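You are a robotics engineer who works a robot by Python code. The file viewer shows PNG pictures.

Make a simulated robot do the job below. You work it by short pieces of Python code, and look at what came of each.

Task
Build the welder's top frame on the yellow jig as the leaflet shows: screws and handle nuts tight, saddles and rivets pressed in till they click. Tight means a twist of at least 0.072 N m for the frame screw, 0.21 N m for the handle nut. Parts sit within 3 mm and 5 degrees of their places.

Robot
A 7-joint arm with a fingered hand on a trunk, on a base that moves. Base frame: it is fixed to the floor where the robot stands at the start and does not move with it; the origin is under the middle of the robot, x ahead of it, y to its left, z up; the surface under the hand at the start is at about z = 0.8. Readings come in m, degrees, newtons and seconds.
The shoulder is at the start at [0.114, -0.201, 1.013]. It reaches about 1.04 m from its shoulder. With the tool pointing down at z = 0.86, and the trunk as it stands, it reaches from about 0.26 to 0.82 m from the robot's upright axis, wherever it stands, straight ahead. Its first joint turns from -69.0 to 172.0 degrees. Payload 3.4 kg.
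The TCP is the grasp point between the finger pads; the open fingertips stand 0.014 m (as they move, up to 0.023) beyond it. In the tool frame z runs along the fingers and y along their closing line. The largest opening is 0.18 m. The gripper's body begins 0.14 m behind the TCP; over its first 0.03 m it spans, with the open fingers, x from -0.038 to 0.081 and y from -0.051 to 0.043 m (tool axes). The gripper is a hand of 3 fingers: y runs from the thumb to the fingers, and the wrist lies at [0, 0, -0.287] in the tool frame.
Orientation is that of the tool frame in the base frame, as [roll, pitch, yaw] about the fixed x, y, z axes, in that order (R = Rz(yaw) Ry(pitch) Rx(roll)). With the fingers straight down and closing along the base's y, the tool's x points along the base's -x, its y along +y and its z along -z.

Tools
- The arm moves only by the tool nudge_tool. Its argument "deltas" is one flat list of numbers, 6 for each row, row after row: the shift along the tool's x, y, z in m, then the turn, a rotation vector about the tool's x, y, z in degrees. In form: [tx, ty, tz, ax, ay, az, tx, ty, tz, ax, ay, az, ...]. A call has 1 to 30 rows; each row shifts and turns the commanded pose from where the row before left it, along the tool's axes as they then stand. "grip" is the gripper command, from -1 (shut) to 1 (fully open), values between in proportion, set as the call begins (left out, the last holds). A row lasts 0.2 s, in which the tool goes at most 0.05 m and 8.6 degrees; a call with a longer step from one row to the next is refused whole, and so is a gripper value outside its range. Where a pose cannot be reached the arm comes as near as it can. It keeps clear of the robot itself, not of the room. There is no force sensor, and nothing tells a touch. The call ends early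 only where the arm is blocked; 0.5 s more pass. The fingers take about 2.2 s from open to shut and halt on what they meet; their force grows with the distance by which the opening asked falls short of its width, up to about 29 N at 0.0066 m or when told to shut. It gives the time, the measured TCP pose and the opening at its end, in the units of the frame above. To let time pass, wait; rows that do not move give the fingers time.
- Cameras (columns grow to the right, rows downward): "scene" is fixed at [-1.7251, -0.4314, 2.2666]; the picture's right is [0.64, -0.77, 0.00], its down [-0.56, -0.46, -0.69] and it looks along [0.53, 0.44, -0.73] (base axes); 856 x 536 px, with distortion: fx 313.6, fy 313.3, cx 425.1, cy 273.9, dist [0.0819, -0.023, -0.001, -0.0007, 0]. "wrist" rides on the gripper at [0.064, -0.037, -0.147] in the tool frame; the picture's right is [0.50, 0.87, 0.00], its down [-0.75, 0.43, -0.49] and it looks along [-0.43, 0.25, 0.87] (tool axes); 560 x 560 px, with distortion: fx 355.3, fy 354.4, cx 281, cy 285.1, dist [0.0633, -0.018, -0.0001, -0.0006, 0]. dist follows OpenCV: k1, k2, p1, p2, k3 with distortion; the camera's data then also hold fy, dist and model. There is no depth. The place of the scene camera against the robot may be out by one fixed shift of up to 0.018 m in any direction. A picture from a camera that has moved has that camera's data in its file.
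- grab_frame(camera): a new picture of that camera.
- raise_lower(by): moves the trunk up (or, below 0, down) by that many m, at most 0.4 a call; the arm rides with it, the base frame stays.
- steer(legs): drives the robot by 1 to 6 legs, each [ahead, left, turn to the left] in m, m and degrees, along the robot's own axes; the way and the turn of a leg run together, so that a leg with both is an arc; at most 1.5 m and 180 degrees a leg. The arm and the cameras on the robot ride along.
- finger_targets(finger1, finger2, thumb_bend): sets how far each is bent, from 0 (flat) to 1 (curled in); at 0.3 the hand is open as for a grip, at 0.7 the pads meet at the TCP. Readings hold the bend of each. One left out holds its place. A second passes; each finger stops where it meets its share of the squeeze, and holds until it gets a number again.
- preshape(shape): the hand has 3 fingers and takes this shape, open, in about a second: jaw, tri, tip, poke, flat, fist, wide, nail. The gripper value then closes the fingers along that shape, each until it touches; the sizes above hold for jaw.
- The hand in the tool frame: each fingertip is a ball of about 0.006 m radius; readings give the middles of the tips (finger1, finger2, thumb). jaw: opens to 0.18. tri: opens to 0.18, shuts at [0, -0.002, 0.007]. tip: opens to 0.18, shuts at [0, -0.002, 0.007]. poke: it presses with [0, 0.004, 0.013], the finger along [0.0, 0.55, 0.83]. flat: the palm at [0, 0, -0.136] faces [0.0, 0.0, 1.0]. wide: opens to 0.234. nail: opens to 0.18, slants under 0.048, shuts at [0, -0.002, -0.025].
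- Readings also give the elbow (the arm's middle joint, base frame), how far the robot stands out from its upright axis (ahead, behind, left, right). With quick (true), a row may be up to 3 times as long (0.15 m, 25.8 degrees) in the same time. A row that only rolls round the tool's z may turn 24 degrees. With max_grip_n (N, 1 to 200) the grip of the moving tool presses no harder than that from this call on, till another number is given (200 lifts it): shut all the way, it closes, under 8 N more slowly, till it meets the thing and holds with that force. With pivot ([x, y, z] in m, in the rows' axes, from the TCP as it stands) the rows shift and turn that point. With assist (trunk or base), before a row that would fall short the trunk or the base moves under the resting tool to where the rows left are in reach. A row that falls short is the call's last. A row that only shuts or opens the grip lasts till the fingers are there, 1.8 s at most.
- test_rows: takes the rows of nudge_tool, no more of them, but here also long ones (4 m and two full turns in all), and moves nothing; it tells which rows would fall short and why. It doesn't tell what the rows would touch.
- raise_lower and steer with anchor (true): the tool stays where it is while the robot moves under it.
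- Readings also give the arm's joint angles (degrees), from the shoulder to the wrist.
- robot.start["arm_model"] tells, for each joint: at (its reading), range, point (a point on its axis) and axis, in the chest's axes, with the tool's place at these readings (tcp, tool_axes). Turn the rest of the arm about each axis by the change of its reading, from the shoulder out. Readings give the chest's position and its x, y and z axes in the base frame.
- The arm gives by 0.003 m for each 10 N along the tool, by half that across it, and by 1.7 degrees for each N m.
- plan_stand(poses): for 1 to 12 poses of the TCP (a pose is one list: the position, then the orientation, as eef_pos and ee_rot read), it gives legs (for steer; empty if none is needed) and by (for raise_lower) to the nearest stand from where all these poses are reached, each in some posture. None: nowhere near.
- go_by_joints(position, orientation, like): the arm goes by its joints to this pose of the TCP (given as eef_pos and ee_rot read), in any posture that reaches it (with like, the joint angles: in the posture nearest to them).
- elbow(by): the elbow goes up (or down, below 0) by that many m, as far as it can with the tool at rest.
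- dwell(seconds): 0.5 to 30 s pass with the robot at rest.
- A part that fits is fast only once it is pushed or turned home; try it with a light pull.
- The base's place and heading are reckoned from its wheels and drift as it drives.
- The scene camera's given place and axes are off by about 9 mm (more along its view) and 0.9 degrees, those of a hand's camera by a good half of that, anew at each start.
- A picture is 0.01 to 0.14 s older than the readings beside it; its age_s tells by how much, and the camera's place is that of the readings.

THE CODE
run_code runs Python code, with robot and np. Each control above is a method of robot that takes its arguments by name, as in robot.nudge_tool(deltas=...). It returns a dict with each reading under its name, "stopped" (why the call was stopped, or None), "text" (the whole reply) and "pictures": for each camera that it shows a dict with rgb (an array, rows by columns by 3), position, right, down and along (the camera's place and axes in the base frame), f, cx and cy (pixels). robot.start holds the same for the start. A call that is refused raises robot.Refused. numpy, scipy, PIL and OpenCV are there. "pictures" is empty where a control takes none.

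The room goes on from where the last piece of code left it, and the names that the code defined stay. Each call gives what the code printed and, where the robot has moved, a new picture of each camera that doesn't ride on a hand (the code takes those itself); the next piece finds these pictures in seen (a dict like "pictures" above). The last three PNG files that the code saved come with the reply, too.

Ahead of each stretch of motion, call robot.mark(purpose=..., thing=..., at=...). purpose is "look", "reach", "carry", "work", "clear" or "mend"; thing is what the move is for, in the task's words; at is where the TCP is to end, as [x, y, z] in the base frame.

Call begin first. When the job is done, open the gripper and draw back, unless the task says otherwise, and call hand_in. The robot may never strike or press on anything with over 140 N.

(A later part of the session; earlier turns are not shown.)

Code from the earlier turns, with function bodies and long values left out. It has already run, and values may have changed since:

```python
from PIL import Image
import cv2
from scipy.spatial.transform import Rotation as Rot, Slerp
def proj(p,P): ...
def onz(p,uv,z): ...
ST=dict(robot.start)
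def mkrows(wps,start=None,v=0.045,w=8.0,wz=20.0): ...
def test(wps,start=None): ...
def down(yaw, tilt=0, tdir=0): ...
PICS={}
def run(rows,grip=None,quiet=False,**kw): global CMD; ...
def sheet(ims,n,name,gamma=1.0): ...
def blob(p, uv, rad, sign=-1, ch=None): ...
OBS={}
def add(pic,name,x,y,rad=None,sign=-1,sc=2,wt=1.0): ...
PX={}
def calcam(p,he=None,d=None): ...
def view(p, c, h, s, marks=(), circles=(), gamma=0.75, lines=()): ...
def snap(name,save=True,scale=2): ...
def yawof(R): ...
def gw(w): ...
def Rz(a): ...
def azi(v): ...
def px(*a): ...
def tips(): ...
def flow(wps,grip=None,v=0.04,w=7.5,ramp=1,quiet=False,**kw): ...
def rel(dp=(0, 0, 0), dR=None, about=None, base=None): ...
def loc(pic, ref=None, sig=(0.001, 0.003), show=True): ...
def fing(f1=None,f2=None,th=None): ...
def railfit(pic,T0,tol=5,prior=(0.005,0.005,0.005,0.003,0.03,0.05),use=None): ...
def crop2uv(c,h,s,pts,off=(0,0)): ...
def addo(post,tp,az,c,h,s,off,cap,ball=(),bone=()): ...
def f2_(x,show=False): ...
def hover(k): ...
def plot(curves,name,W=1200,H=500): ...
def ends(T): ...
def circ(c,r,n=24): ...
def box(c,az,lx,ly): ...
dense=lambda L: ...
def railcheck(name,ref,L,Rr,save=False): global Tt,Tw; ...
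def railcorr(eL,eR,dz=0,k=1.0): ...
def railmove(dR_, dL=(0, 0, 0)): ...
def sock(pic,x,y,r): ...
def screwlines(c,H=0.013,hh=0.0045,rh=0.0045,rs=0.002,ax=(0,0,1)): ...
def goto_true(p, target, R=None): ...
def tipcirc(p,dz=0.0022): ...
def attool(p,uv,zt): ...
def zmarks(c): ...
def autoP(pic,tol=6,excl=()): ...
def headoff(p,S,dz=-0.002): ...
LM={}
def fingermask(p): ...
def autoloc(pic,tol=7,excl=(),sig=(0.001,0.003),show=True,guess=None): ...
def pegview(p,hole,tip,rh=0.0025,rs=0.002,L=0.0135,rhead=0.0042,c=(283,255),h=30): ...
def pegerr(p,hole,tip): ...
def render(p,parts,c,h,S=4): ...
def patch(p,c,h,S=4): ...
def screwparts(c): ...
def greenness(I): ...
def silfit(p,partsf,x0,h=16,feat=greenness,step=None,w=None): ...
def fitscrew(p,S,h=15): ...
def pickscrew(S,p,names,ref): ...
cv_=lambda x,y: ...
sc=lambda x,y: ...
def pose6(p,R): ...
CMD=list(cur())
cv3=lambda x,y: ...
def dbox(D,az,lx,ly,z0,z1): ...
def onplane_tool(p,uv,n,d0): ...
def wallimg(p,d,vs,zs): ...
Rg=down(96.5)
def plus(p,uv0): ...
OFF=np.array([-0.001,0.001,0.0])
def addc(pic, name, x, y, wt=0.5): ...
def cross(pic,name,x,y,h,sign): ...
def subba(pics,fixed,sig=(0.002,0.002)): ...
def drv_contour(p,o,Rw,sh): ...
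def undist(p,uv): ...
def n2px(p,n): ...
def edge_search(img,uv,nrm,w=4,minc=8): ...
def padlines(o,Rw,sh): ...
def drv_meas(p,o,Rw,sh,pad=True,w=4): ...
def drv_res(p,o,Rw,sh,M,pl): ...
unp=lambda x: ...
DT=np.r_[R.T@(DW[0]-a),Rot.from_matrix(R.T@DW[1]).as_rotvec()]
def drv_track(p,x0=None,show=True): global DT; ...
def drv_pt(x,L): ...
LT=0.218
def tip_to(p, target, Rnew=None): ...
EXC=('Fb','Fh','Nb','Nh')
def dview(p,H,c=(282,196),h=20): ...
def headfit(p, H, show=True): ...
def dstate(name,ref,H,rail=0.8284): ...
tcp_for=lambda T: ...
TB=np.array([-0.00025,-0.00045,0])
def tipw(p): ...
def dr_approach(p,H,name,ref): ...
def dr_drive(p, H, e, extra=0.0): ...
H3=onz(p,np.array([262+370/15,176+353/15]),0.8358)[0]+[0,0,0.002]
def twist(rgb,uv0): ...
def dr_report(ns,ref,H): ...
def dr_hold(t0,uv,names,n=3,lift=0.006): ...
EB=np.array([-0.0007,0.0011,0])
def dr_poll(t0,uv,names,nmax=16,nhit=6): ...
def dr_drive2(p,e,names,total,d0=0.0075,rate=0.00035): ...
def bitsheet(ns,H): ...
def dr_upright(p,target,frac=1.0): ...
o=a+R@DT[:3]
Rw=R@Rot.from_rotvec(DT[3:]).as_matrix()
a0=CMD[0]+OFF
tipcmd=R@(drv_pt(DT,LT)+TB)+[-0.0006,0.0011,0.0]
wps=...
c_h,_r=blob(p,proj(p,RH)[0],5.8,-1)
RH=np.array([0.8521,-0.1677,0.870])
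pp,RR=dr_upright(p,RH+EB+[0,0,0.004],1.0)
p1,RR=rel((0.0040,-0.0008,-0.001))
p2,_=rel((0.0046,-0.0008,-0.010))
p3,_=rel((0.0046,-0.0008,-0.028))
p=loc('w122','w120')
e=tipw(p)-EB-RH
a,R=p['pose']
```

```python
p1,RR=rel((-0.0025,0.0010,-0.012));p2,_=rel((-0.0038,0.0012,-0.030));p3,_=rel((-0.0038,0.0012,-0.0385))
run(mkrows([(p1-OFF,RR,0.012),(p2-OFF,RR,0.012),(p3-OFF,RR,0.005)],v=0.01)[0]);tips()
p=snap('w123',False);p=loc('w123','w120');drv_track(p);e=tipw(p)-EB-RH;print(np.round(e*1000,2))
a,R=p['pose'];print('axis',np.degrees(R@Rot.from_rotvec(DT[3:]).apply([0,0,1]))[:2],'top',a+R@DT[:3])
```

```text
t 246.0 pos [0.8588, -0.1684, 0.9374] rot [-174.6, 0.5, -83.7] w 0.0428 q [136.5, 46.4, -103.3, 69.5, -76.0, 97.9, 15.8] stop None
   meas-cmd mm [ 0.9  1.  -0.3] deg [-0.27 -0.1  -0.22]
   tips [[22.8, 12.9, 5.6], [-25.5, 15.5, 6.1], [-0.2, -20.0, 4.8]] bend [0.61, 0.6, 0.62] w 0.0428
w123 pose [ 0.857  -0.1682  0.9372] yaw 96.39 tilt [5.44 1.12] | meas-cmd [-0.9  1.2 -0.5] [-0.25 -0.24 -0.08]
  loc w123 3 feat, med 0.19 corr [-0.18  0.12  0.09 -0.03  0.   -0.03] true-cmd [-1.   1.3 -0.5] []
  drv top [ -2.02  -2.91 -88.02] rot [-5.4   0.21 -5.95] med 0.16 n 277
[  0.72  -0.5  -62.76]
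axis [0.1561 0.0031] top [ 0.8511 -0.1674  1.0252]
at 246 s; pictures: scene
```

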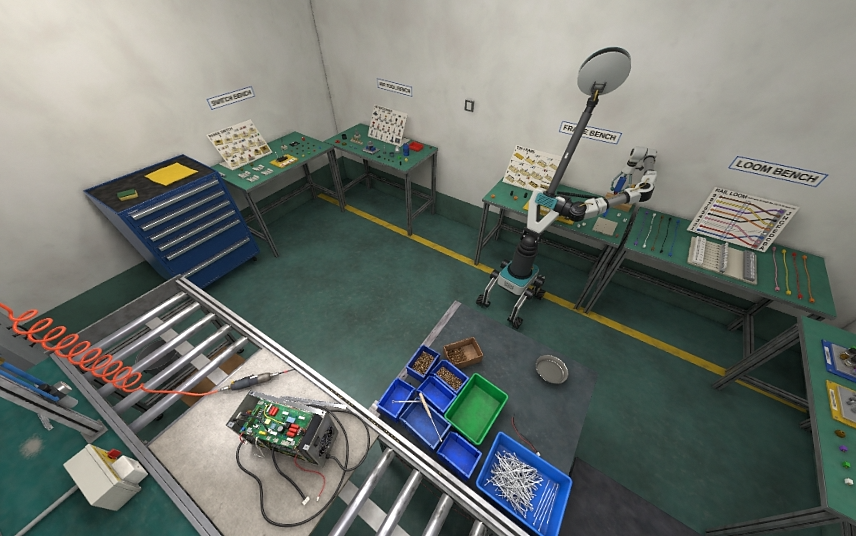

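```python
SD={'a':np.array([0.415,-0.097,0.815]),'b':np.array([0.457,-0.12,0.815]),'c':np.array([0.735,-0.27,0.815]),'d':np.array([0.695,-0.32,0.815])}
SV={}
for k,X in SD.items():
    L=[]
    for n,P0 in PICS.items():
        c=P0.get('cal')
        if c is None or '_' in n: continue
        d=X-c['position'];uv=proj(c,X)[0]
        if not (20<uv[0]<540 and 20<uv[1]<540): continue
        g=P0['rgb'][int(uv[1])-12:int(uv[1])+12,int(uv[0])-12:int(uv[0])+12].astype(int);wh=((g.min(2)>95)&(np.ptp(g,axis=2)<25)).sum()
        if wh>40: L.append((round(np.linalg.norm(d),3),n,round(azi(-d)),round(np.degrees(np.arcsin(-d[2]/np.linalg.norm(d))))))
    SV[k]=sorted(L);print(k,SV[k][:14])
```

```text
a [(np.float64(0.195), 'w50', -23, 54), (np.float64(0.195), 'w51', -23, 54), (np.float64(0.195), 'w52', -23, 54), (np.float64(0.213), 'w49', -23, 57), (np.float64(0.23), 'w58', -99, 43), (np.float64(0.23), 'w59', -99, 43), (np.float64(0.245), 'w57', -99, 47), (np.float64(0.314), 'w103', 21, 72), (np.float64(0.314), 'w104', 21, 72), (np.float64(0.322), 'w102', 21, 73), (np.float64(0.323), 'w101', 21, 74), (np.float64(0.343), 'w100', 23, 75), (np.float64(0.359), 'w97', 14, 57), (np.float64(0.359), 'w98', 14, 57)]
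b [(np.float64(0.171), 'w50', -20, 67), (np.float64(0.171), 'w51', -19, 67), (np.float64(0.171), 'w52', -19, 67), (np.float64(0.191), 'w49', -20, 69), (np.float64(0.224), 'w58', -116, 45), (np.float64(0.224), 'w59', -116, 45), (np.float64(0.239), 'w57', -115, 49), (np.float64(0.308), 'w103', 50, 76), (np.float64(0.308), 'w104', 50, 76), (np.float64(0.317), 'w102', 51, 77), (np.float64(0.318), 'w101', 52, 77), (np.float64(0.338), 'w100', 54, 78), (np.float64(0.343), 'w97', 25, 62), (np.float64(0.343), 'w98', 25, 62)]
c [(np.float64(0.264), 'w76', -124, 56), (np.float64(0.32), 'w123', 12, 60), (np.float64(0.326), 'w84', 14, 59), (np.float64(0.326), 'w85', 13, 59), (np.float64(0.348), 'w86', 13, 61), (np.float64(0.356), 'w122', 12, 62), (np.float64(0.379), 'w121', 12, 65), (np.float64(0.397), 'w120', 14, 65), (np.float64(0.4), 'w87', 13, 65), (np.float64(0.423), 'w82', 131, 70), (np.float64(0.515), 'w0', 164, 53)]
d [(np.float64(0.18), 'w73', -121, 61), (np.float64(0.18), 'w75', -120, 61), (np.float64(0.202), 'w72', -122, 64), (np.float64(0.234), 'w76', -121, 69), (np.float64(0.422), 'w120', 24, 59), (np.float64(0.426), 'w87', 23, 58), (np.float64(0.504), 'w0', 153, 55)]
at 246 s; pictures: none, as the robot has not moved
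```

```python
def crops(items,mm=28,size=320,ncol=4,fn='a.png',lines=None,gamma=0.7):
    ims=[]
    for n,X in items:
        c=PICS[n]['cal'];uv=proj(c,X)[0];d=(X-c['position'])@c['along'];h=mm/1000*355/d
        im=np.array(view(c,(uv[0],uv[1]),h,size/(2*h),gamma=gamma,lines=lines(n,X) if lines else ()).resize((size,size)));cv2.putText(im,n,(5,18),0,0.6,(255,0,0),2);ims.append(Image.fromarray(im))
    sheet(ims,ncol,fn)
crops([('w50',SD['a']),('w58',SD['a']),('w103',SD['a']),('w97',SD['a']),('w50',SD['b']),('w58',SD['b']),('w103',SD['b']),('w97',SD['b']),('w76',SD['c']),('w84',SD['c']),('w82',SD['c']),('w0',SD['c']),('w73',SD['d']),('w76',SD['d']),('w87',SD['d']),('w0',SD['d'])])
```

```text
at 246 s; pictures: a.png
```

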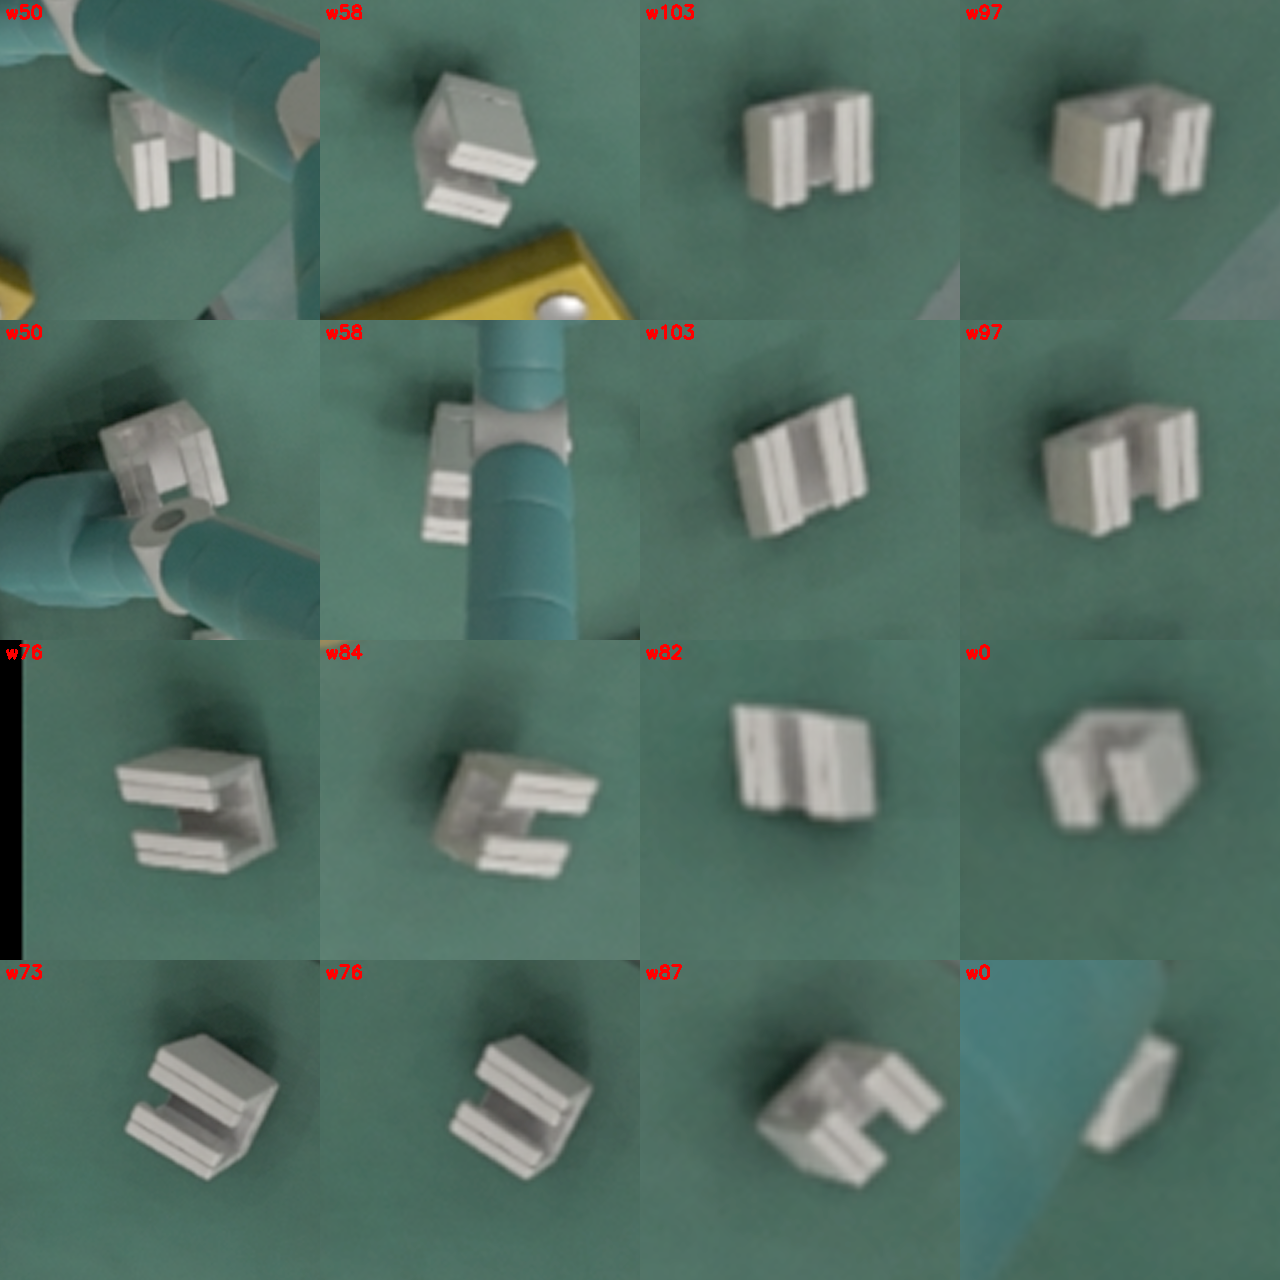

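```python
def cub(x0,x1,y0,y1,z0,z1): return np.array([(x,y,z) for x in (x0,x1) for y in (y0,y1) for z in (z0,z1)])
def sad_local(d):
    L,W,H,tw,tb,lw,lh=d[:7]   # origin: middle of the base's underside; x along the channel
    P=[cub(-L/2,L/2,-W/2,W/2,0,tb)]
    for s in (-1,1): P+=[cub(-L/2,L/2,s*W/2,s*(W/2-tw),0,H),cub(-L/2,L/2,s*W/2,s*(W/2-lw),H-lh,H)]
    return P
def sad_parts(c,az,d,R=None):
    R=Rz(az) if R is None else R;return [np.array(c)+P@R.T for P in sad_local(d)]
def wire(parts):
    L=[]
    for P in parts: L+=[P[[0,2,6,4,0]],P[[1,3,7,5,1]]]+[P[[i,i+1]] for i in (0,2,4,6)]
    return L
def multifit(views,partsf,x0,step,feat=greenness,mm=20,nit=14,wfun=None):
    # views: (camera, key); partsf(x,key) -> convex parts
    x=np.array(x0,float);step=np.array(step,float);V=[]
    for c,k in views:
        P=np.vstack(partsf(x,k));u=proj(c,P).mean(0);h=int(mm/1000*355/((P.mean(0)-c['position'])@c['along']));I=feat(patch(c,u,h,2))
        W=np.ones_like(I) if wfun is None else wfun(c,u,h)
        V.append((c,k,u,h,I,W))
    def f(x):
        out=[]
        for c,k,u,h,I,W in V:
            m=render(c,partsf(x,k),u,h,2);A=np.c_[m.ravel(),np.ones(m.size)]*W.reshape(-1,1);b=I.ravel()*W.ravel();co=np.linalg.lstsq(A,b,rcond=None)[0];out.append((A@co-b)/0.1)
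        return np.concatenate(out)
    for it in range(nit):
        r0=f(x);E=np.eye(len(x))*step;J=np.stack([(f(x+e)-f(x-e))/2 for e in E],1)
        d=np.clip(np.linalg.solve(J.T@J+1e-2*np.eye(len(x)),-J.T@r0),-5,5);x=x+d*step
        if abs(d).max()<0.08: break
    return x,np.sqrt(np.mean(r0**2))
# first guesses of the channel's azimuth from top corners
def cpx(n,X,x,y,mm=28,size=320):
    c=PICS[n]['cal'];uv=proj(c,X)[0];h=mm/1000*355/((X-c['position'])@c['along']);return uv-h+np.array([x,y])*2*h/size
for k,n,a_,b_ in (('a','w103',(135,112),(137,207)),('b','w103',(108,122),(128,213)),('c','w76',(117,128),(208,128)),('d','w73',(127,170),(207,218))):
    c=PICS[n]['cal'];A_=onz(c,cpx(n,SD[k],*a_),0.826)[0];B_=onz(c,cpx(n,SD[k],*b_),0.826)[0];print(k,A_,B_,azi(B_-A_)%180,np.linalg.norm(A_-B_))
```

```text
a [ 0.4267 -0.0982  0.826 ] [ 0.4161 -0.0886  0.826 ] 137.77770251789707 0.01434860935894882
b [ 0.4691 -0.1165  0.826 ] [ 0.4578 -0.1097  0.826 ] 148.9930898447729 0.013200952889093545
c [ 0.7376 -0.2772  0.826 ] [ 0.7265 -0.2857  0.826 ] 37.17645589440636 0.013990066125854973
d [ 0.6954 -0.3205  0.826 ] [ 0.6824 -0.3207  0.826 ] 0.7041967263729418 0.013007509913825235
at 246 s; pictures: none, as the robot has not moved
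```

```python
keys='abcd';az0=dict(a=137.8,b=149,c=37,d=1)
c0s=dict(a=(0.417,-0.098),b=(0.459,-0.120),c=(0.728,-0.275),d=(0.689,-0.313))
vw=dict(a=('w58','w103','w97','w89'),b=('w103','w97','w89','w100'),c=('w76','w84','w82','w120'),d=('w73','w76','w87','w120'))
def pf(x,k):
    i=keys.index(k);return sad_parts([x[7+3*i],x[8+3*i],x[6]],x[9+3*i],[x[0],x[1],x[2],x[3],x[4],x[5],0.002])
x0=[0.014,0.017,0.016,0.0025,0.003,0.0055,0.809]+sum([[*c0s[k],az0[k]] for k in keys],[])
st=[0.0003]*7+[0.0003,0.0003,2]*4
views=[(PICS[n]['cal'],k) for k in keys for n in vw[k]]
x,rms=multifit(views,pf,x0,st);print(np.round(x[:7]*1000,2),np.round(x[7:].reshape(4,3),4),rms)
crops([(n,SD[k]) for k in keys for n in vw[k]],mm=22,lines=lambda n,X:wire(pf(x,[k for k in keys if SD[k] is X][0])))
```

```text
[ 14.1   16.08  16.66   2.13   4.01   5.77 805.98] [[  0.4156  -0.0993 138.9977]
 [  0.4583  -0.1212 147.8613]
 [  0.7293  -0.2717  29.0567]
 [  0.69    -0.3262  -0.1419]] 0.20058385171681922
at 246 s; pictures: a.png
```

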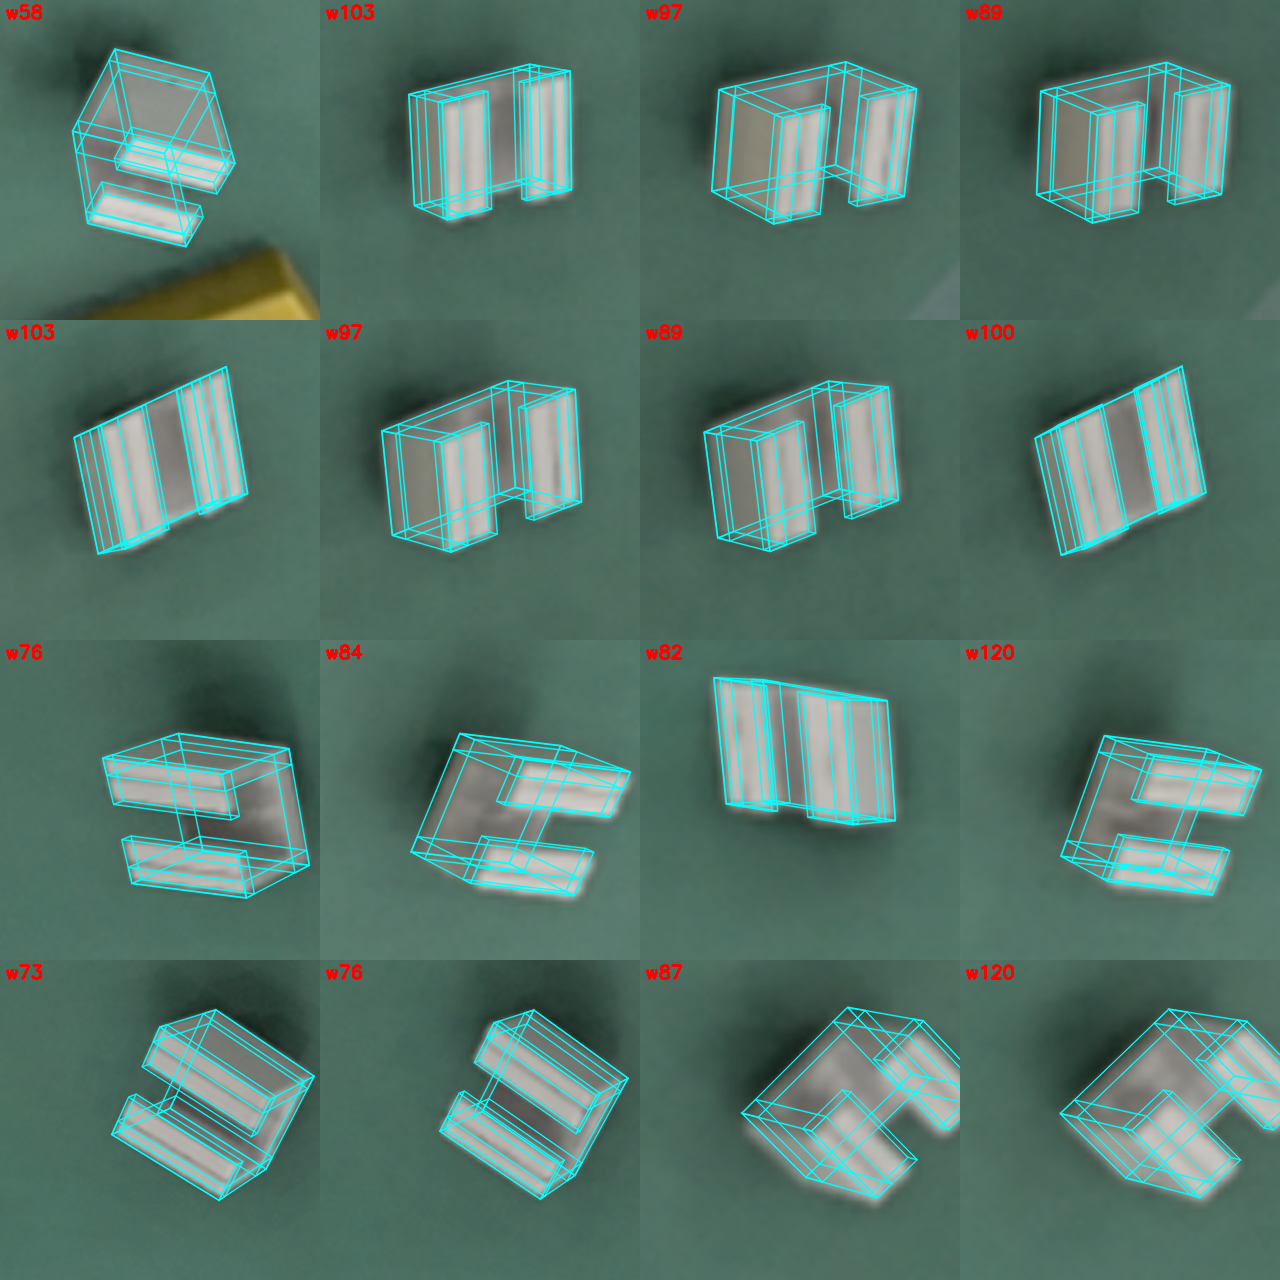

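```python
SDIM=[0.014,0.016,0.0167,0.0022,0.004,0.0057,0.002]
SP={k:(np.array([x[7+3*i],x[8+3*i],0.806]),x[9+3*i]) for i,k in enumerate(keys)}
# leaflet plane: rectify the closest views
def rect(n,quad,size):
    c=PICS[n].get('cal') or calcam(PICS[n]);nq=undist(c,px(*quad).reshape(-1,2));W,H=size
    Hm=cv2.getPerspectiveTransform(np.float32([(0.06*W,0.1*H),(0.94*W,0.1*H),(0.94*W,0.9*H),(0.06*W,0.9*H)]),np.float32(nq))
    X,Y=np.meshgrid(np.arange(W),np.arange(H));nn=cv2.perspectiveTransform(np.float32(np.stack([X,Y],-1)).reshape(-1,1,2),Hm).reshape(-1,2)
    uv=n2px(c,nn).reshape(H,W,2).astype(np.float32);im=cv2.remap(c['rgb'],uv[...,0],uv[...,1],cv2.INTER_CUBIC)
    return Image.fromarray(((im/255.)**0.75*255).astype(np.uint8))
ims=[rect('w110',(124,274,188,0,298,58,228,291),(1200,600))]
ims.append(rect('w81',(824,703,703,645,712,586,829,641),(1200,600)).transpose(Image.FLIP_TOP_BOTTOM))
sheet(ims,1,'a.png')
for n,P0 in PICS.items():
    c=P0.get('cal') or calcam(P0);X=np.array([0.68,0.29,0.85]);d=X-c['position']
    if d@c['along']<0.05: continue
    uv=proj(c,X)[0]
    if 0<uv[0]<560 and 0<uv[1]<560 and np.linalg.norm(d)<0.3: print(n,np.round(uv),round(np.linalg.norm(d),3),end=' | ')
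```

```text
w4 [173. 151.] 0.247 | w4b [174. 151.] 0.247 | w5 [108. 190.] 0.182 | w6 [ 60. 222.] 0.147 | w8 [148. 180.] 0.221 | w9 [115. 206.] 0.18 | w10 [123. 199.] 0.188 | w11 [113. 199.] 0.226 | w12 [ 66. 231.] 0.182 | w13 [ 77. 227.] 0.189 | w111 [83. 62.] 0.299 | w112_0 [76. 61.] 0.292 | w112_1 [76. 61.] 0.292 | w112_2 [76. 61.] 0.292 | w112_3 [76. 61.] 0.292 | w112_4 [76. 61.] 0.292 | w112_5 [76. 61.] 0.291 | w112_6 [76. 61.] 0.291 | w112_7 [76. 61.] 0.291 | w112_8 [76. 61.] 0.291 | w112_9 [76. 61.] 0.291 | w112_10 [76. 61.] 0.291 | w112_11 [76. 61.] 0.291 | w112_12 [76. 61.] 0.291 | w112_13 [76. 61.] 0.291 | w113 [77. 60.] 0.291 | w114 [76. 61.] 0.29 | w115 [78. 63.] 0.292 |
at 246 s; pictures: a.png
```

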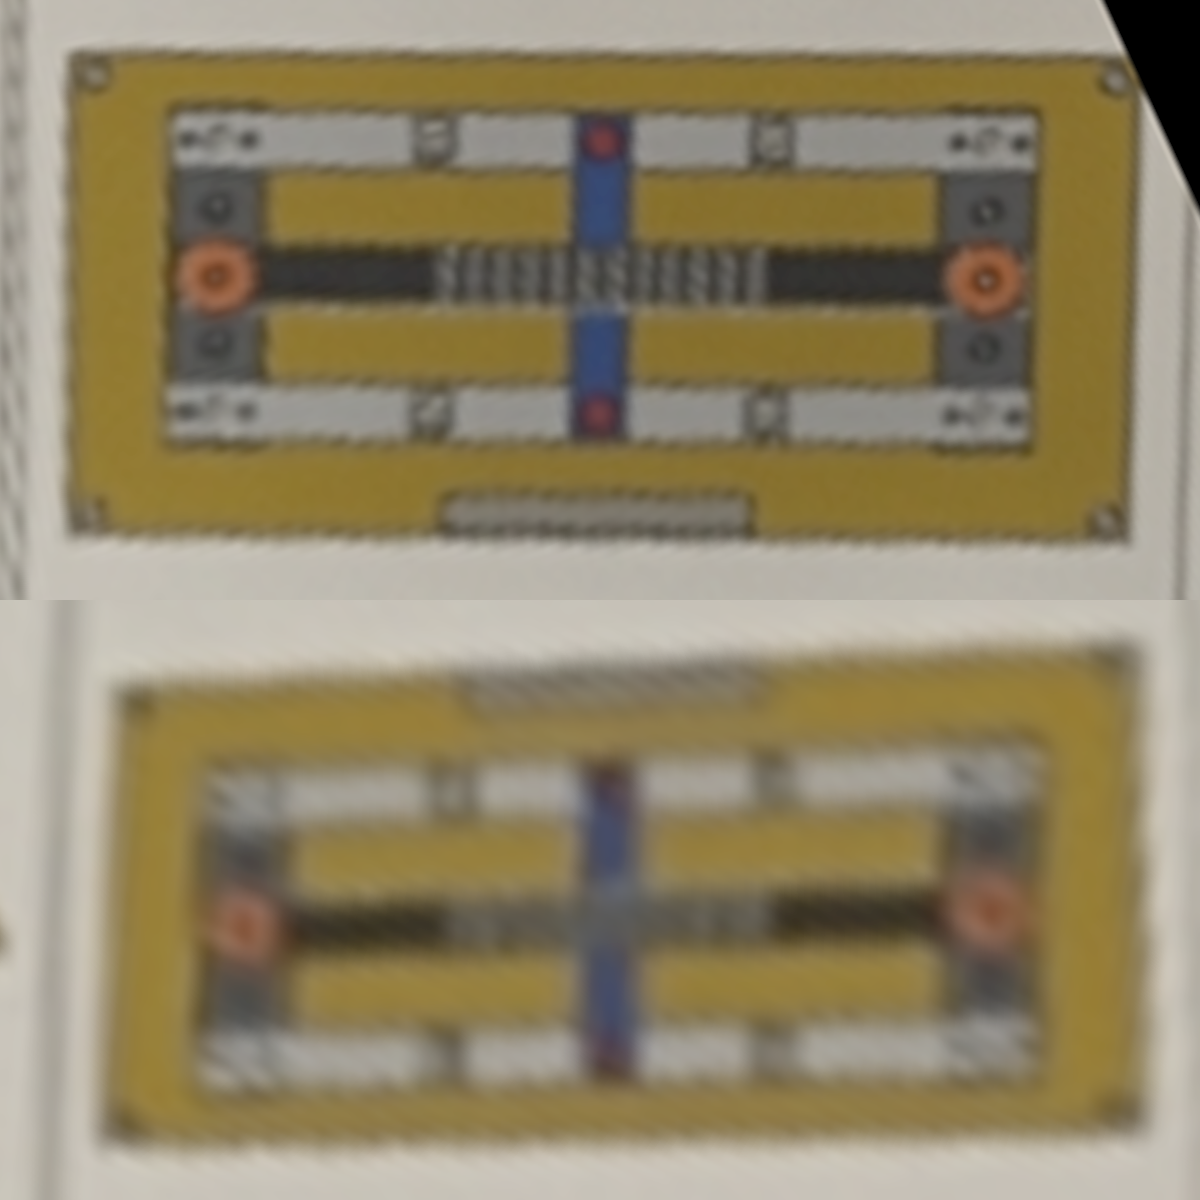

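```python
ims=[]
for n in ('w5','w6','w9','w12'):
    c=PICS[n].get('cal') or calcam(PICS[n]);uv=proj(c,np.array([0.678,0.285,0.845]))[0];ims.append(view(c,(max(uv[0],75),uv[1]),75,4.3,gamma=0.75))
sheet(ims,2,'a.png')
```

```text
at 246 s; pictures: a.png
```

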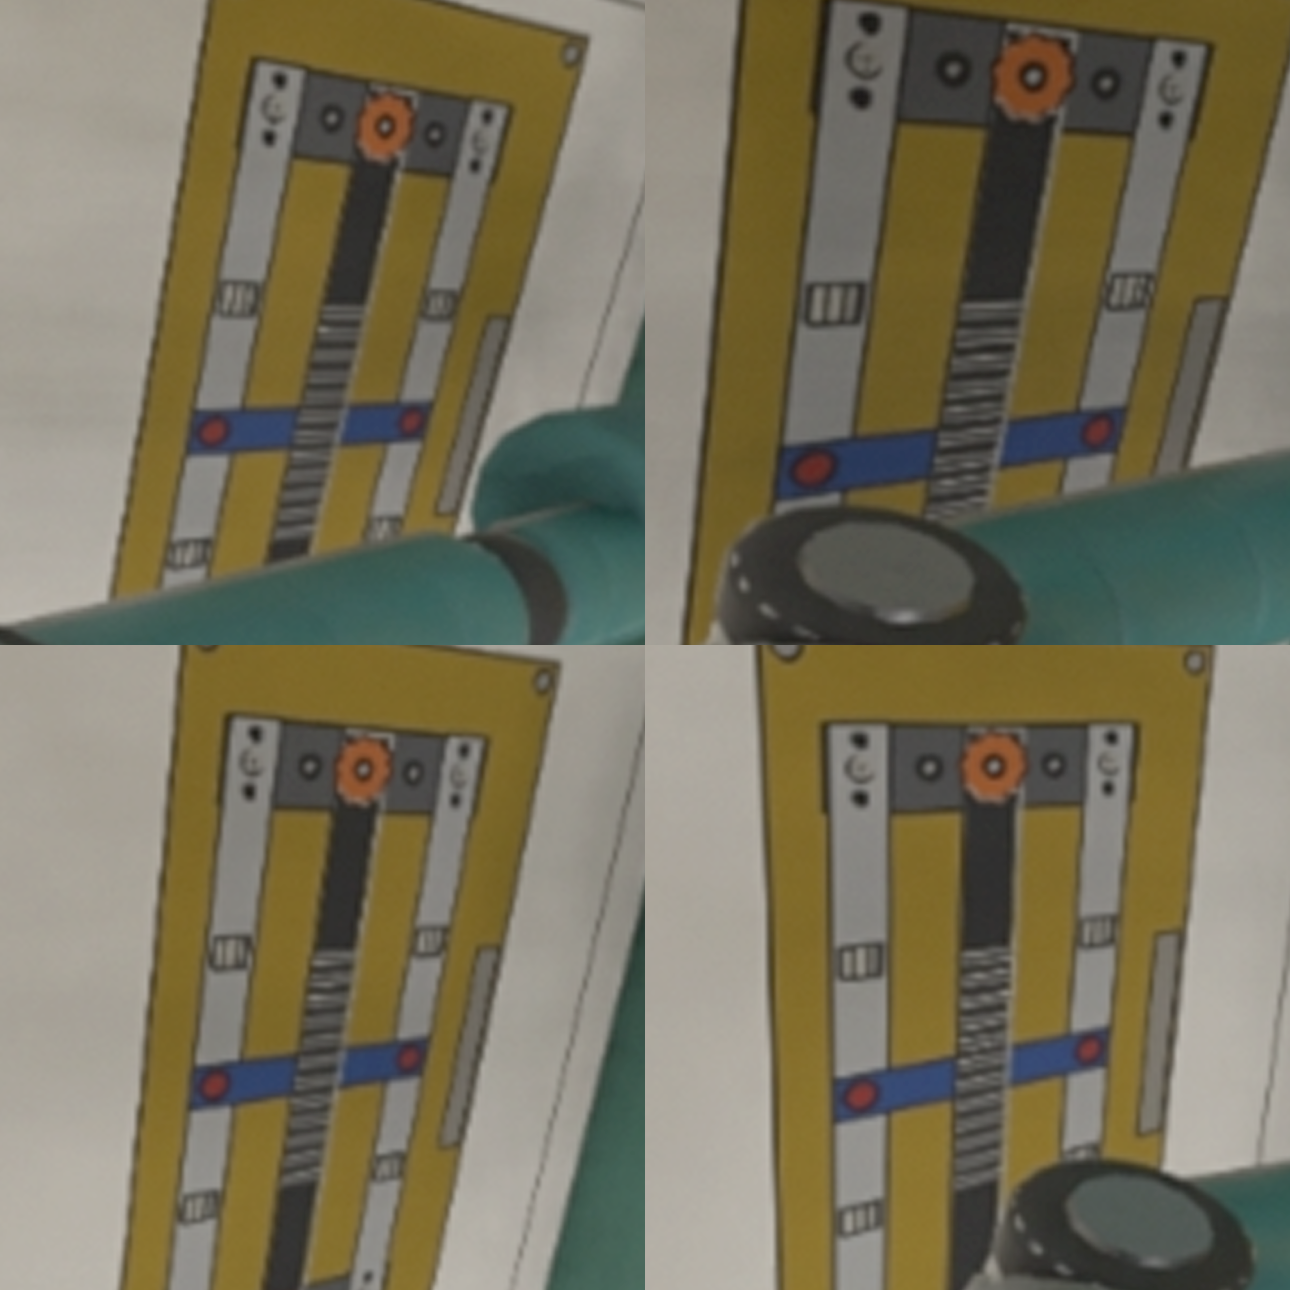

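```python
robot.mark(purpose='clear',thing='power screwdriver',at=[0.858,-0.168,1.05])
run(np.zeros((1,6)),grip=gw(0.066));tips()
q=snap('w124',False);q=loc('w124','w120',show=False);drv_track(q);a,R=q['pose'];print('driver top',a+R@DT[:3],'axis',np.degrees(R@Rot.from_rotvec(DT[3:]).apply([0,0,1]))[:2])
view(q,(280,300),180,2.5,gamma=0.6,circles=tipcirc(q)).save('a.png')
```

```text
t 247.4 pos [0.8591, -0.1682, 0.937] rot [-174.7, 0.7, -83.6] w 0.0658 q [136.4, 46.3, -103.3, 69.2, -76.0, 97.9, 15.6] stop None
   meas-cmd mm [ 1.2  1.2 -0.7] deg [-0.08  0.02 -0.12]
   tips [[33.6, 19.8, 8.3], [-33.6, 20.6, 7.7], [0.0, -38.5, 6.9]] bend [0.55, 0.55, 0.55] w 0.0658
w124 pose [ 0.8573 -0.168   0.9369] yaw 96.39 tilt [5.36 1.13] | meas-cmd [-0.6  1.4 -0.9] [-0.24 -0.16 -0.08]
  drv top [ -1.89  -2.51 -88.43] rot [-5.27  0.22 -5.89] med 0.14 n 298
driver top [ 0.8511 -0.1674  1.0252] axis [0.2072 0.0237]
at 247 s; pictures: scene, a.png
```

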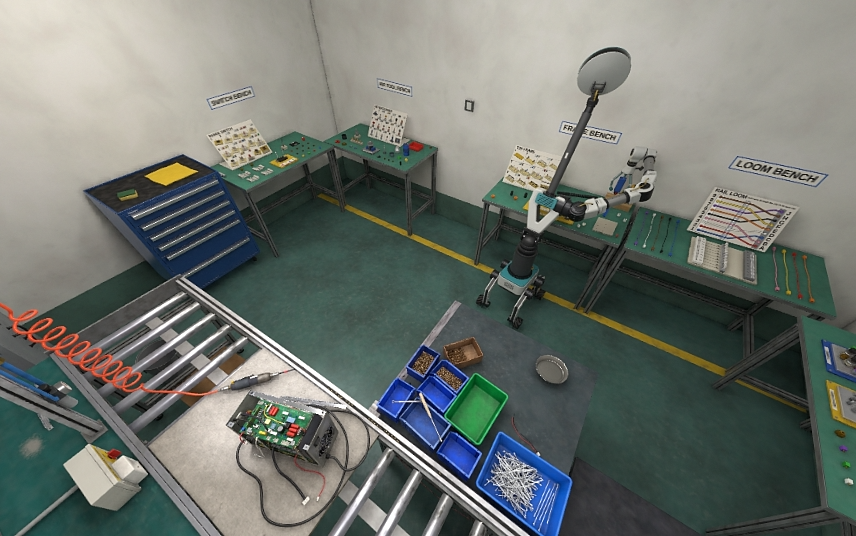

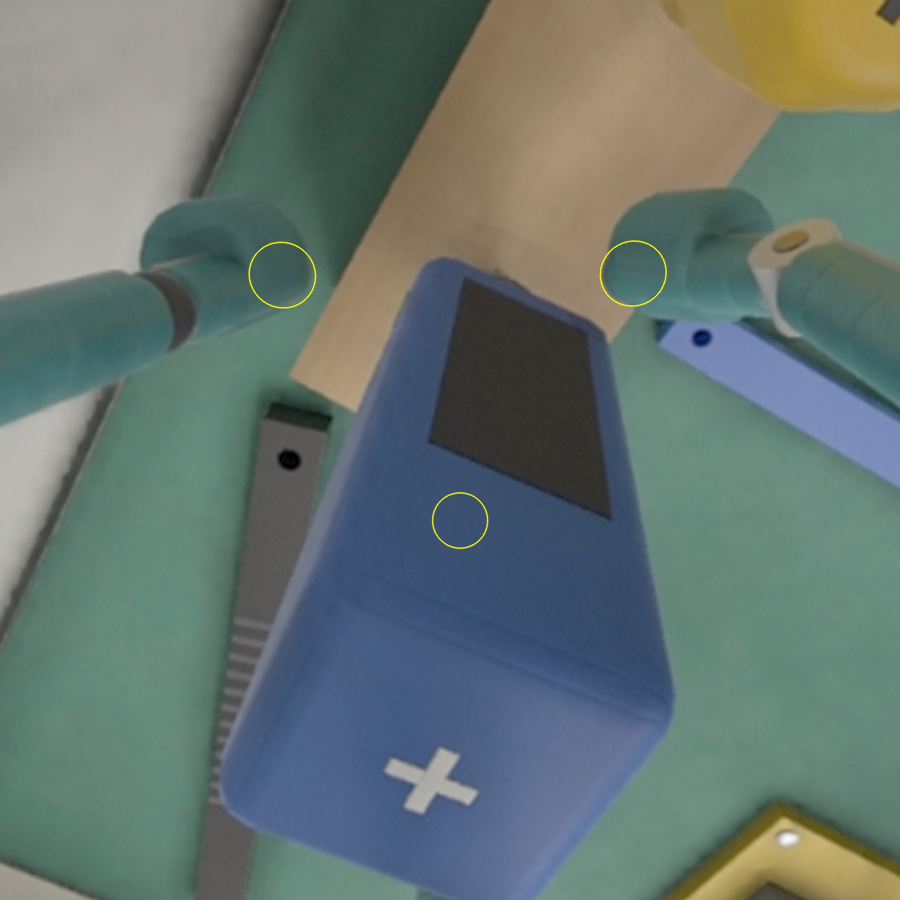

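```python
a0=CMD[0]+OFF
flow([(np.array([0.8545,-0.168,0.985]),down(96.5,2.5,10)),(np.array([0.853,-0.168,1.035]),Rg),(np.array([0.845,-0.171,1.056]),down(93))],v=0.035)
q=snap('w125',False)
SOFF=np.array([0.00055,-0.0002+0.0052,0.0092+0.0093])   # underside middle of a saddle in the tool frame
def sad_grasp(k,flip=0):
    c,az=SP[k];R=down(az+flip);return c-R@SOFF,R
G,Rk=sad_grasp('c');print(G)
robot.mark(purpose='reach',thing='saddle',at=[float(v) for v in G])
OFF=np.array([-0.001,0.0013,0.0008])
flow([(np.array([0.775,-0.215,1.05]),down(72)),(G+[0.004,0.006,0.11],down(38)),(G+[0,0,0.05],Rk),(G+[0,0,0.024],Rk,0.018)],grip=gw(0.028),v=0.045,w=8.2)
p=snap('w126');Image.fromarray(q['rgb']).resize((1120,1120),Image.LANCZOS).save('b.png')
```

```text
t 249.0 pos [0.8459, -0.1704, 1.056] rot [-179.9, 0.1, -86.9] w 0.0658 q [144.9, 36.0, -105.0, 50.0, -72.2, 113.3, 10.6] stop None
   meas-cmd mm [-0.1  1.6  0. ] deg [ 0.11 -0.09  0.1 ]
w125 pose [ 0.846  -0.1686  1.0559] yaw 93.06 tilt [0.36 0.05] | meas-cmd [ 0.   3.4 -0.1] [ 0.05 -0.36  0.06]
[ 0.7322 -0.2758  0.8245]
t 251.6 pos [0.7337, -0.2756, 0.8453] rot [-179.9, -0.1, -151.0] w 0.0274 q [142.0, 68.7, -114.4, 90.7, -78.8, 96.6, 81.0] stop None
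   meas-cmd mm [ 0.5  1.5 -2.4] deg [-0.14  0.04 -0.06]
w126 pose [ 0.7331 -0.2757  0.8456] yaw 28.99 tilt [ 0.03 -0.29] | meas-cmd [-0.1  1.4 -2.1] [-0.29 -0.03 -0.07]
at 252 s; pictures: scene, w126.png, b.png
```

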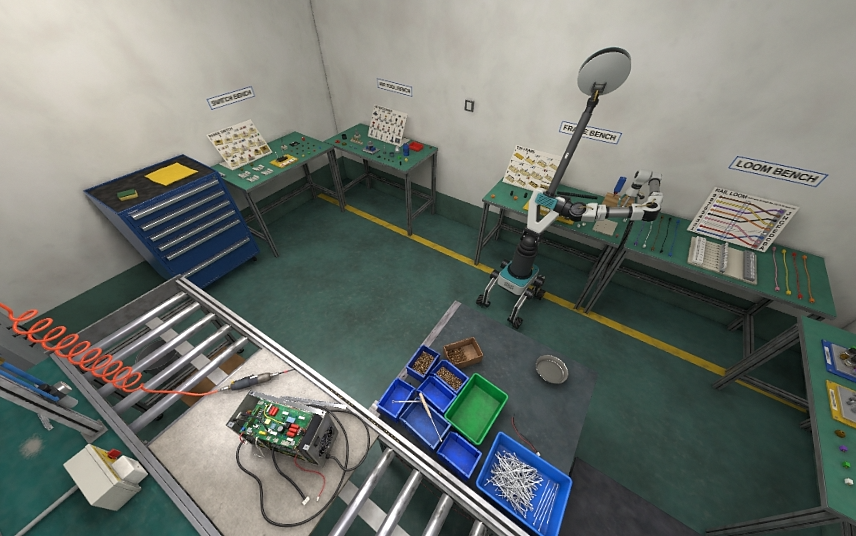

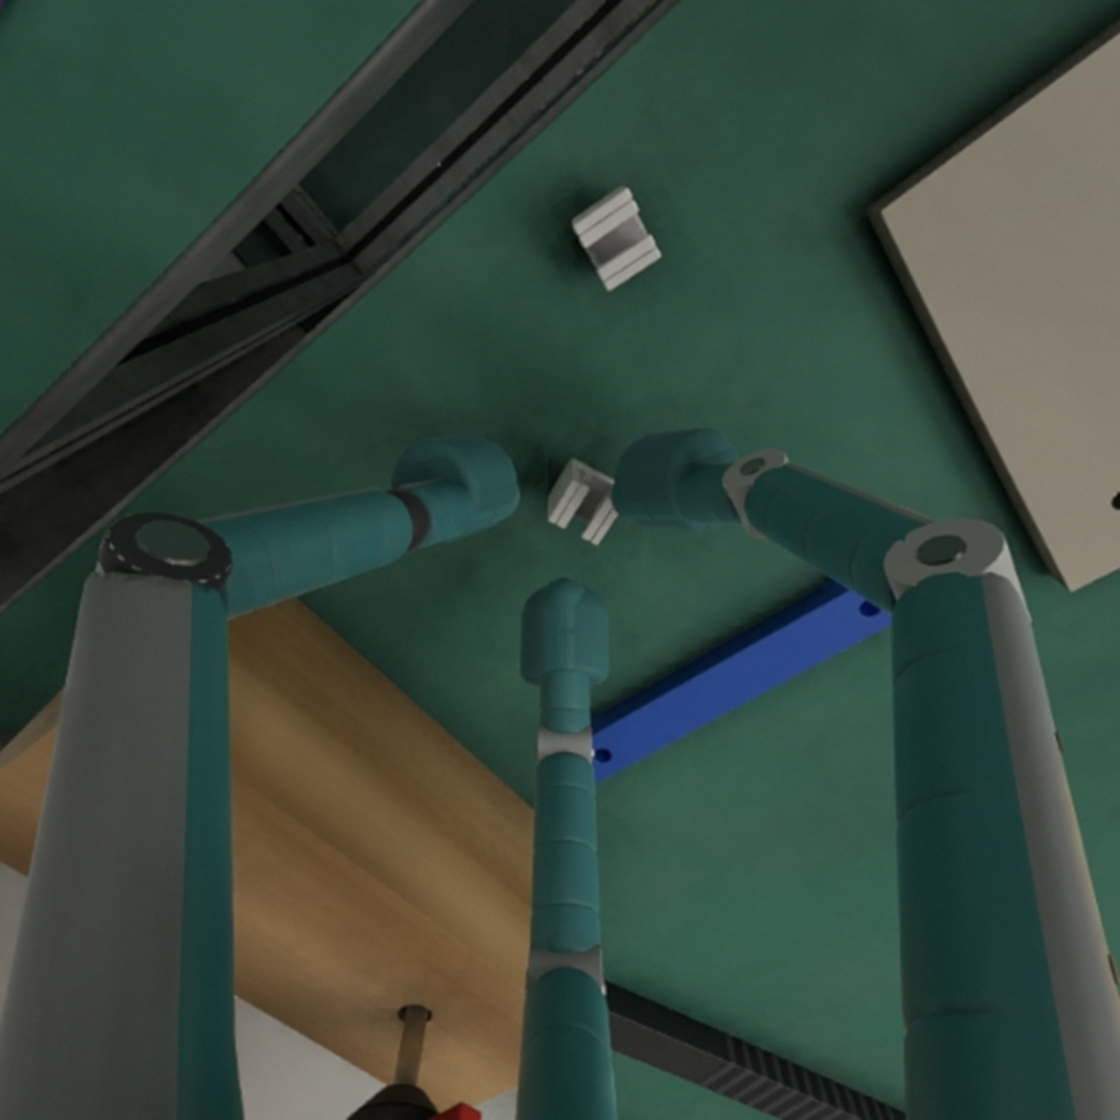

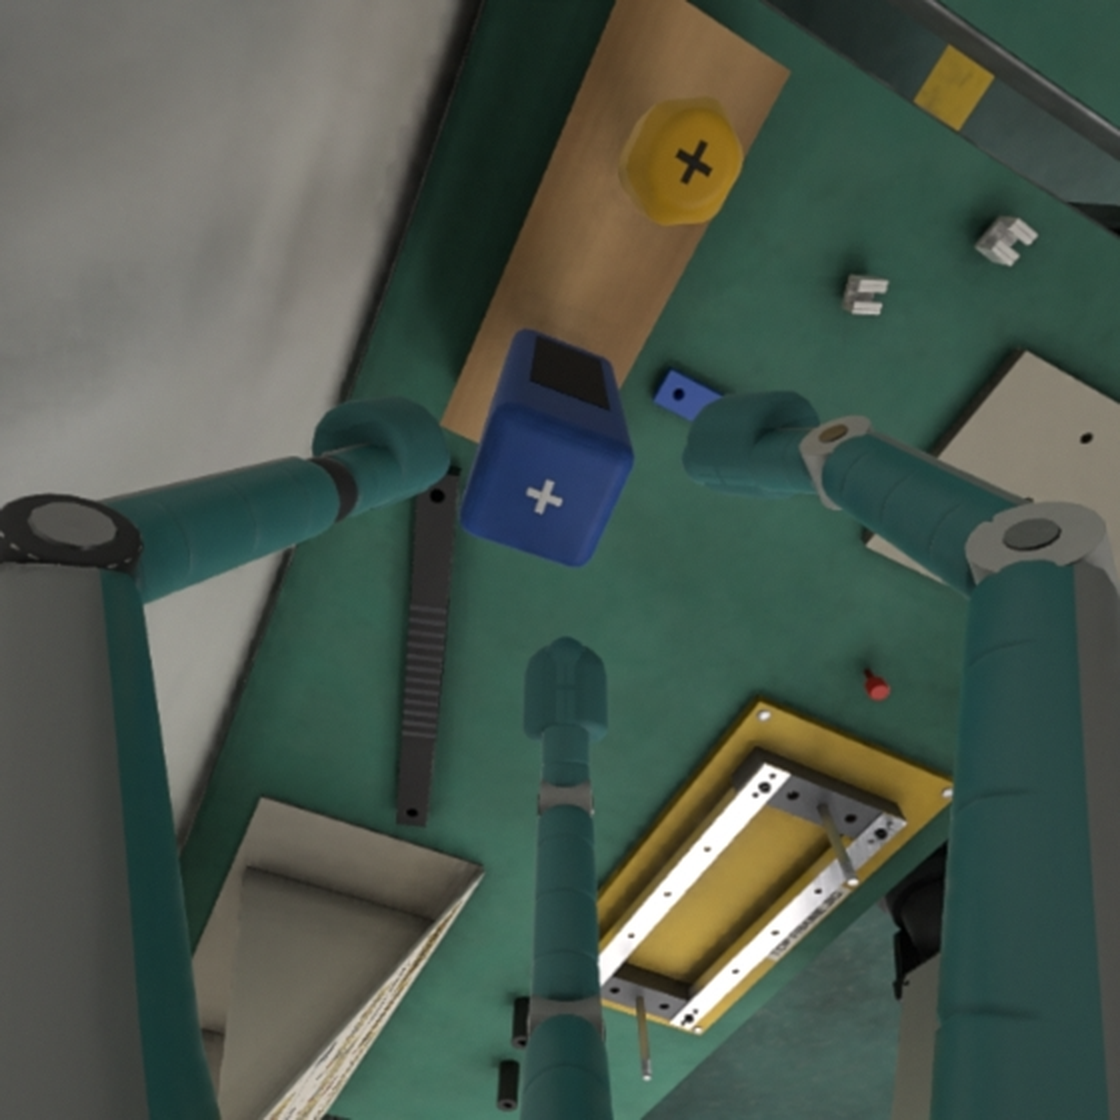

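```python
PX['rkh']=np.array([0.8518,-0.1677,0.870])
add('w126','br1',869,608,4.2);add('w126','br2',603,755,3.6)
OBS[('w126','rkh')]=(px(414.5,1014)[0],0.4)
for n,pts in (('w126',((882,210),(1072,591))),('w76',((436,465),(300,732))),('w87',((1052,397),(873,587))),('w125',((1025,351),(868,543))),('w82',(None,(576,110))),('w88',(None,(782,184)))):
    for nm,pt in zip(('Q1','Q2'),pts):
        if pt: addc(n,nm,*pt,wt=0.5)
p125=autoloc('w125',tol=5,excl=EXC,sig=(0.002,0.003));add('w125','br2',678,394,3.4);add('w125','hd2',437,495,3.8);add('w125','hd1',412,813,2.8)
subba(['w76','w82','w87','w88','w125','w126'],set(LM)|{'rkh','hd1','hd2','K1','K2','K4','Yp','Bp','hc','bc1','bc2'})
p=PICS['w126']['cal']
def nofinger(c,u,h):
    m=fingermask(c).astype(np.float32);xs=np.arange(2*h*2)/2;X,Y=np.meshgrid(u[0]-h+xs,u[1]-h+xs);return 1-cv2.remap(m,X.astype(np.float32),Y.astype(np.float32),cv2.INTER_NEAREST)
def sad_fit(p,c,az,mask=True):
    x,rms=multifit([(p,0)],lambda x,k:sad_parts([x[0],x[1],c[2]],x[2],SDIM),[c[0],c[1],az],[0.0002,0.0002,1],mm=17,wfun=nofinger if mask else None)
    a,R=p['pose'];c2=np.array([x[0],x[1],c[2]]);print('  saddle',np.round(c2,4),'az %.1f'%x[2],'in tool',np.round(R.T@(c2-a)*1000,2),'rel yaw %.1f'%((x[2]-yawof(R)+90)%180-90));return c2,x[2]
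SP['c']=sad_fit(p,*SP['c']);SP['d']=sad_fit(p,*SP['d'])
sheet([view(p,tuple(proj(p,SP[k][0]+[0,0,0.008])[0]),35,8,lines=wire(sad_parts(*SP[k],SDIM)),gamma=0.7,circles=tipcirc(p)) for k in 'cd'],2,'a.png')
```

```text
loc w125 12 feat, med 0.22 corr [ 0.01 -0.29 -0.01  0.04 -0.02  0.11] true-cmd [ 0.   3.1 -0.1] []
    ['Q1', 'Q2', 'Fd', 'Fe', 'Ff', 'Nd', 'Ne', 'Nf', 'LHN', 'RHF', 'RHN', 'C2', 'C3', 'P9']
w76 10 [-0.32 -0.61 -0.9   0.02  0.02  0.08] med 0.38 [('P1', 1.3), ('Q1', 1.4)]
w82 17 [ 1.19 -0.67 -0.86  0.12 -0.11  0.08] med 0.32 [('RHF', 1.1), ('K4', 1.2), ('bc1', 0.8), ('hc', 1.1)]
w87 18 [-0.43  0.85 -0.13  0.11  0.04  0.01] med 0.18 []
w88 14 [-0.16  0.54 -0.4   0.01  0.01  0.02] med 0.32 [('P1', 1.0), ('Q2', 1.0)]
w125 17 [-0.72 -0.61 -1.21  0.08  0.06  0.02] med 0.19 [('Q2', 1.4)]
w126 5 [ 0.39  0.03  1.52 -0.01 -0.14  0.09] med 0.22 [('rkh', 1.1)]
   Q1 [ 0.6331 -0.298   0.8068]
   Q2 [ 0.6183 -0.1671  0.8085]
   br1 [ 0.6718 -0.1908  0.8075]
   br2 [ 0.7748 -0.1788  0.8076]
  saddle [ 0.7293 -0.272   0.806 ] az 31.0 in tool [ 1.84  5.54 41.09] rel yaw 1.9
  saddle [ 0.6898 -0.3263  0.806 ] az 1.1 in tool [ 62.77 -22.82  41.26] rel yaw -27.9
at 252 s; pictures: a.png
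```

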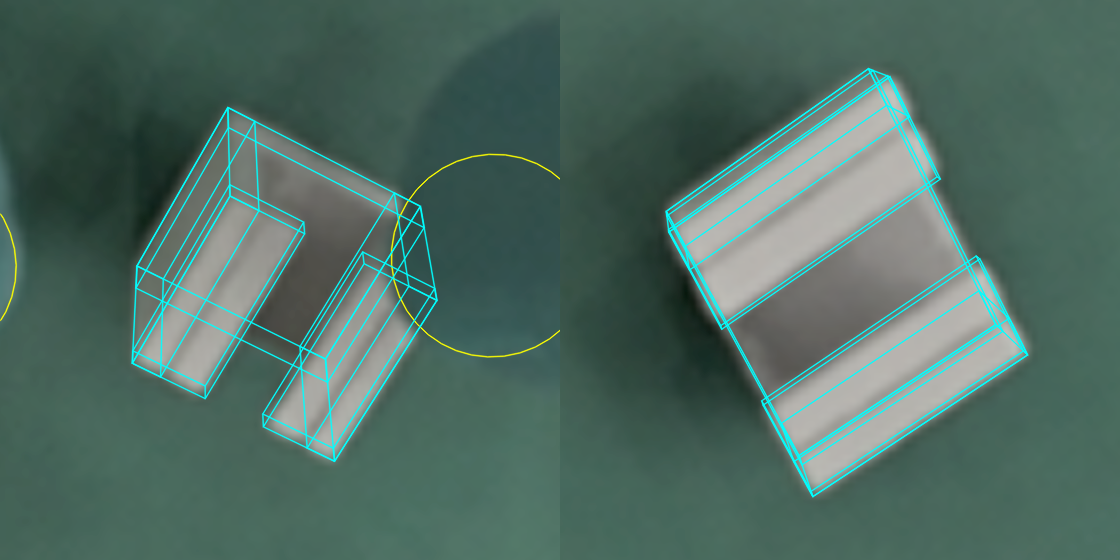

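```python
def pose_true(p,target,Rt):
    # commanded pose that brings the true pose (as in picture p) to target,Rt; only the yaw is corrected
    a,R=p['pose'];dy=(yawof(Rt)-yawof(R)+180)%360-180;return CMD[0]+OFF+(np.array(target)-a),Rz(dy)@CMD[1]
def sad_down(p,k,name,ref,flip=0):
    G,Rk=sad_grasp(k,flip);pp,RR=pose_true(p,G,Rk);flow([(pp+[0,0,0.010],RR,0.012),(pp,RR,0.006)],ramp=0,quiet=True)
    p=snap(name,False);p=loc(name,ref);SP[k]=sad_fit(p,*SP[k]);print('  target in tool',SOFF*1000)
    sheet([view(p,(286,262),45,7,lines=wire(sad_parts(*SP[k],SDIM)),gamma=0.7,circles=tipcirc(p)),view(p,(286,262),45,7,gamma=0.7)],2,'a.png');return p
p=sad_down(p,'c','w127','w126')
```

```text
w127 pose [ 0.732  -0.2752  0.8245] yaw 30.99 tilt [ 0.   -0.13] | meas-cmd [-0.1  2.2 -0.6] [-0.13 -0.    0.03]
  loc w127 3 feat, med 0.15 corr [ 0.9  -1.    0.55  0.05 -0.11  0.12] true-cmd [ 0.8  1.2 -0.1] []
  saddle [ 0.7291 -0.2721  0.806 ] az 30.7 in tool [ 1.16  5.58 18.99] rel yaw -0.4
  target in tool [ 0.55  5.   18.5 ]
at 253 s; pictures: scene, a.png
```

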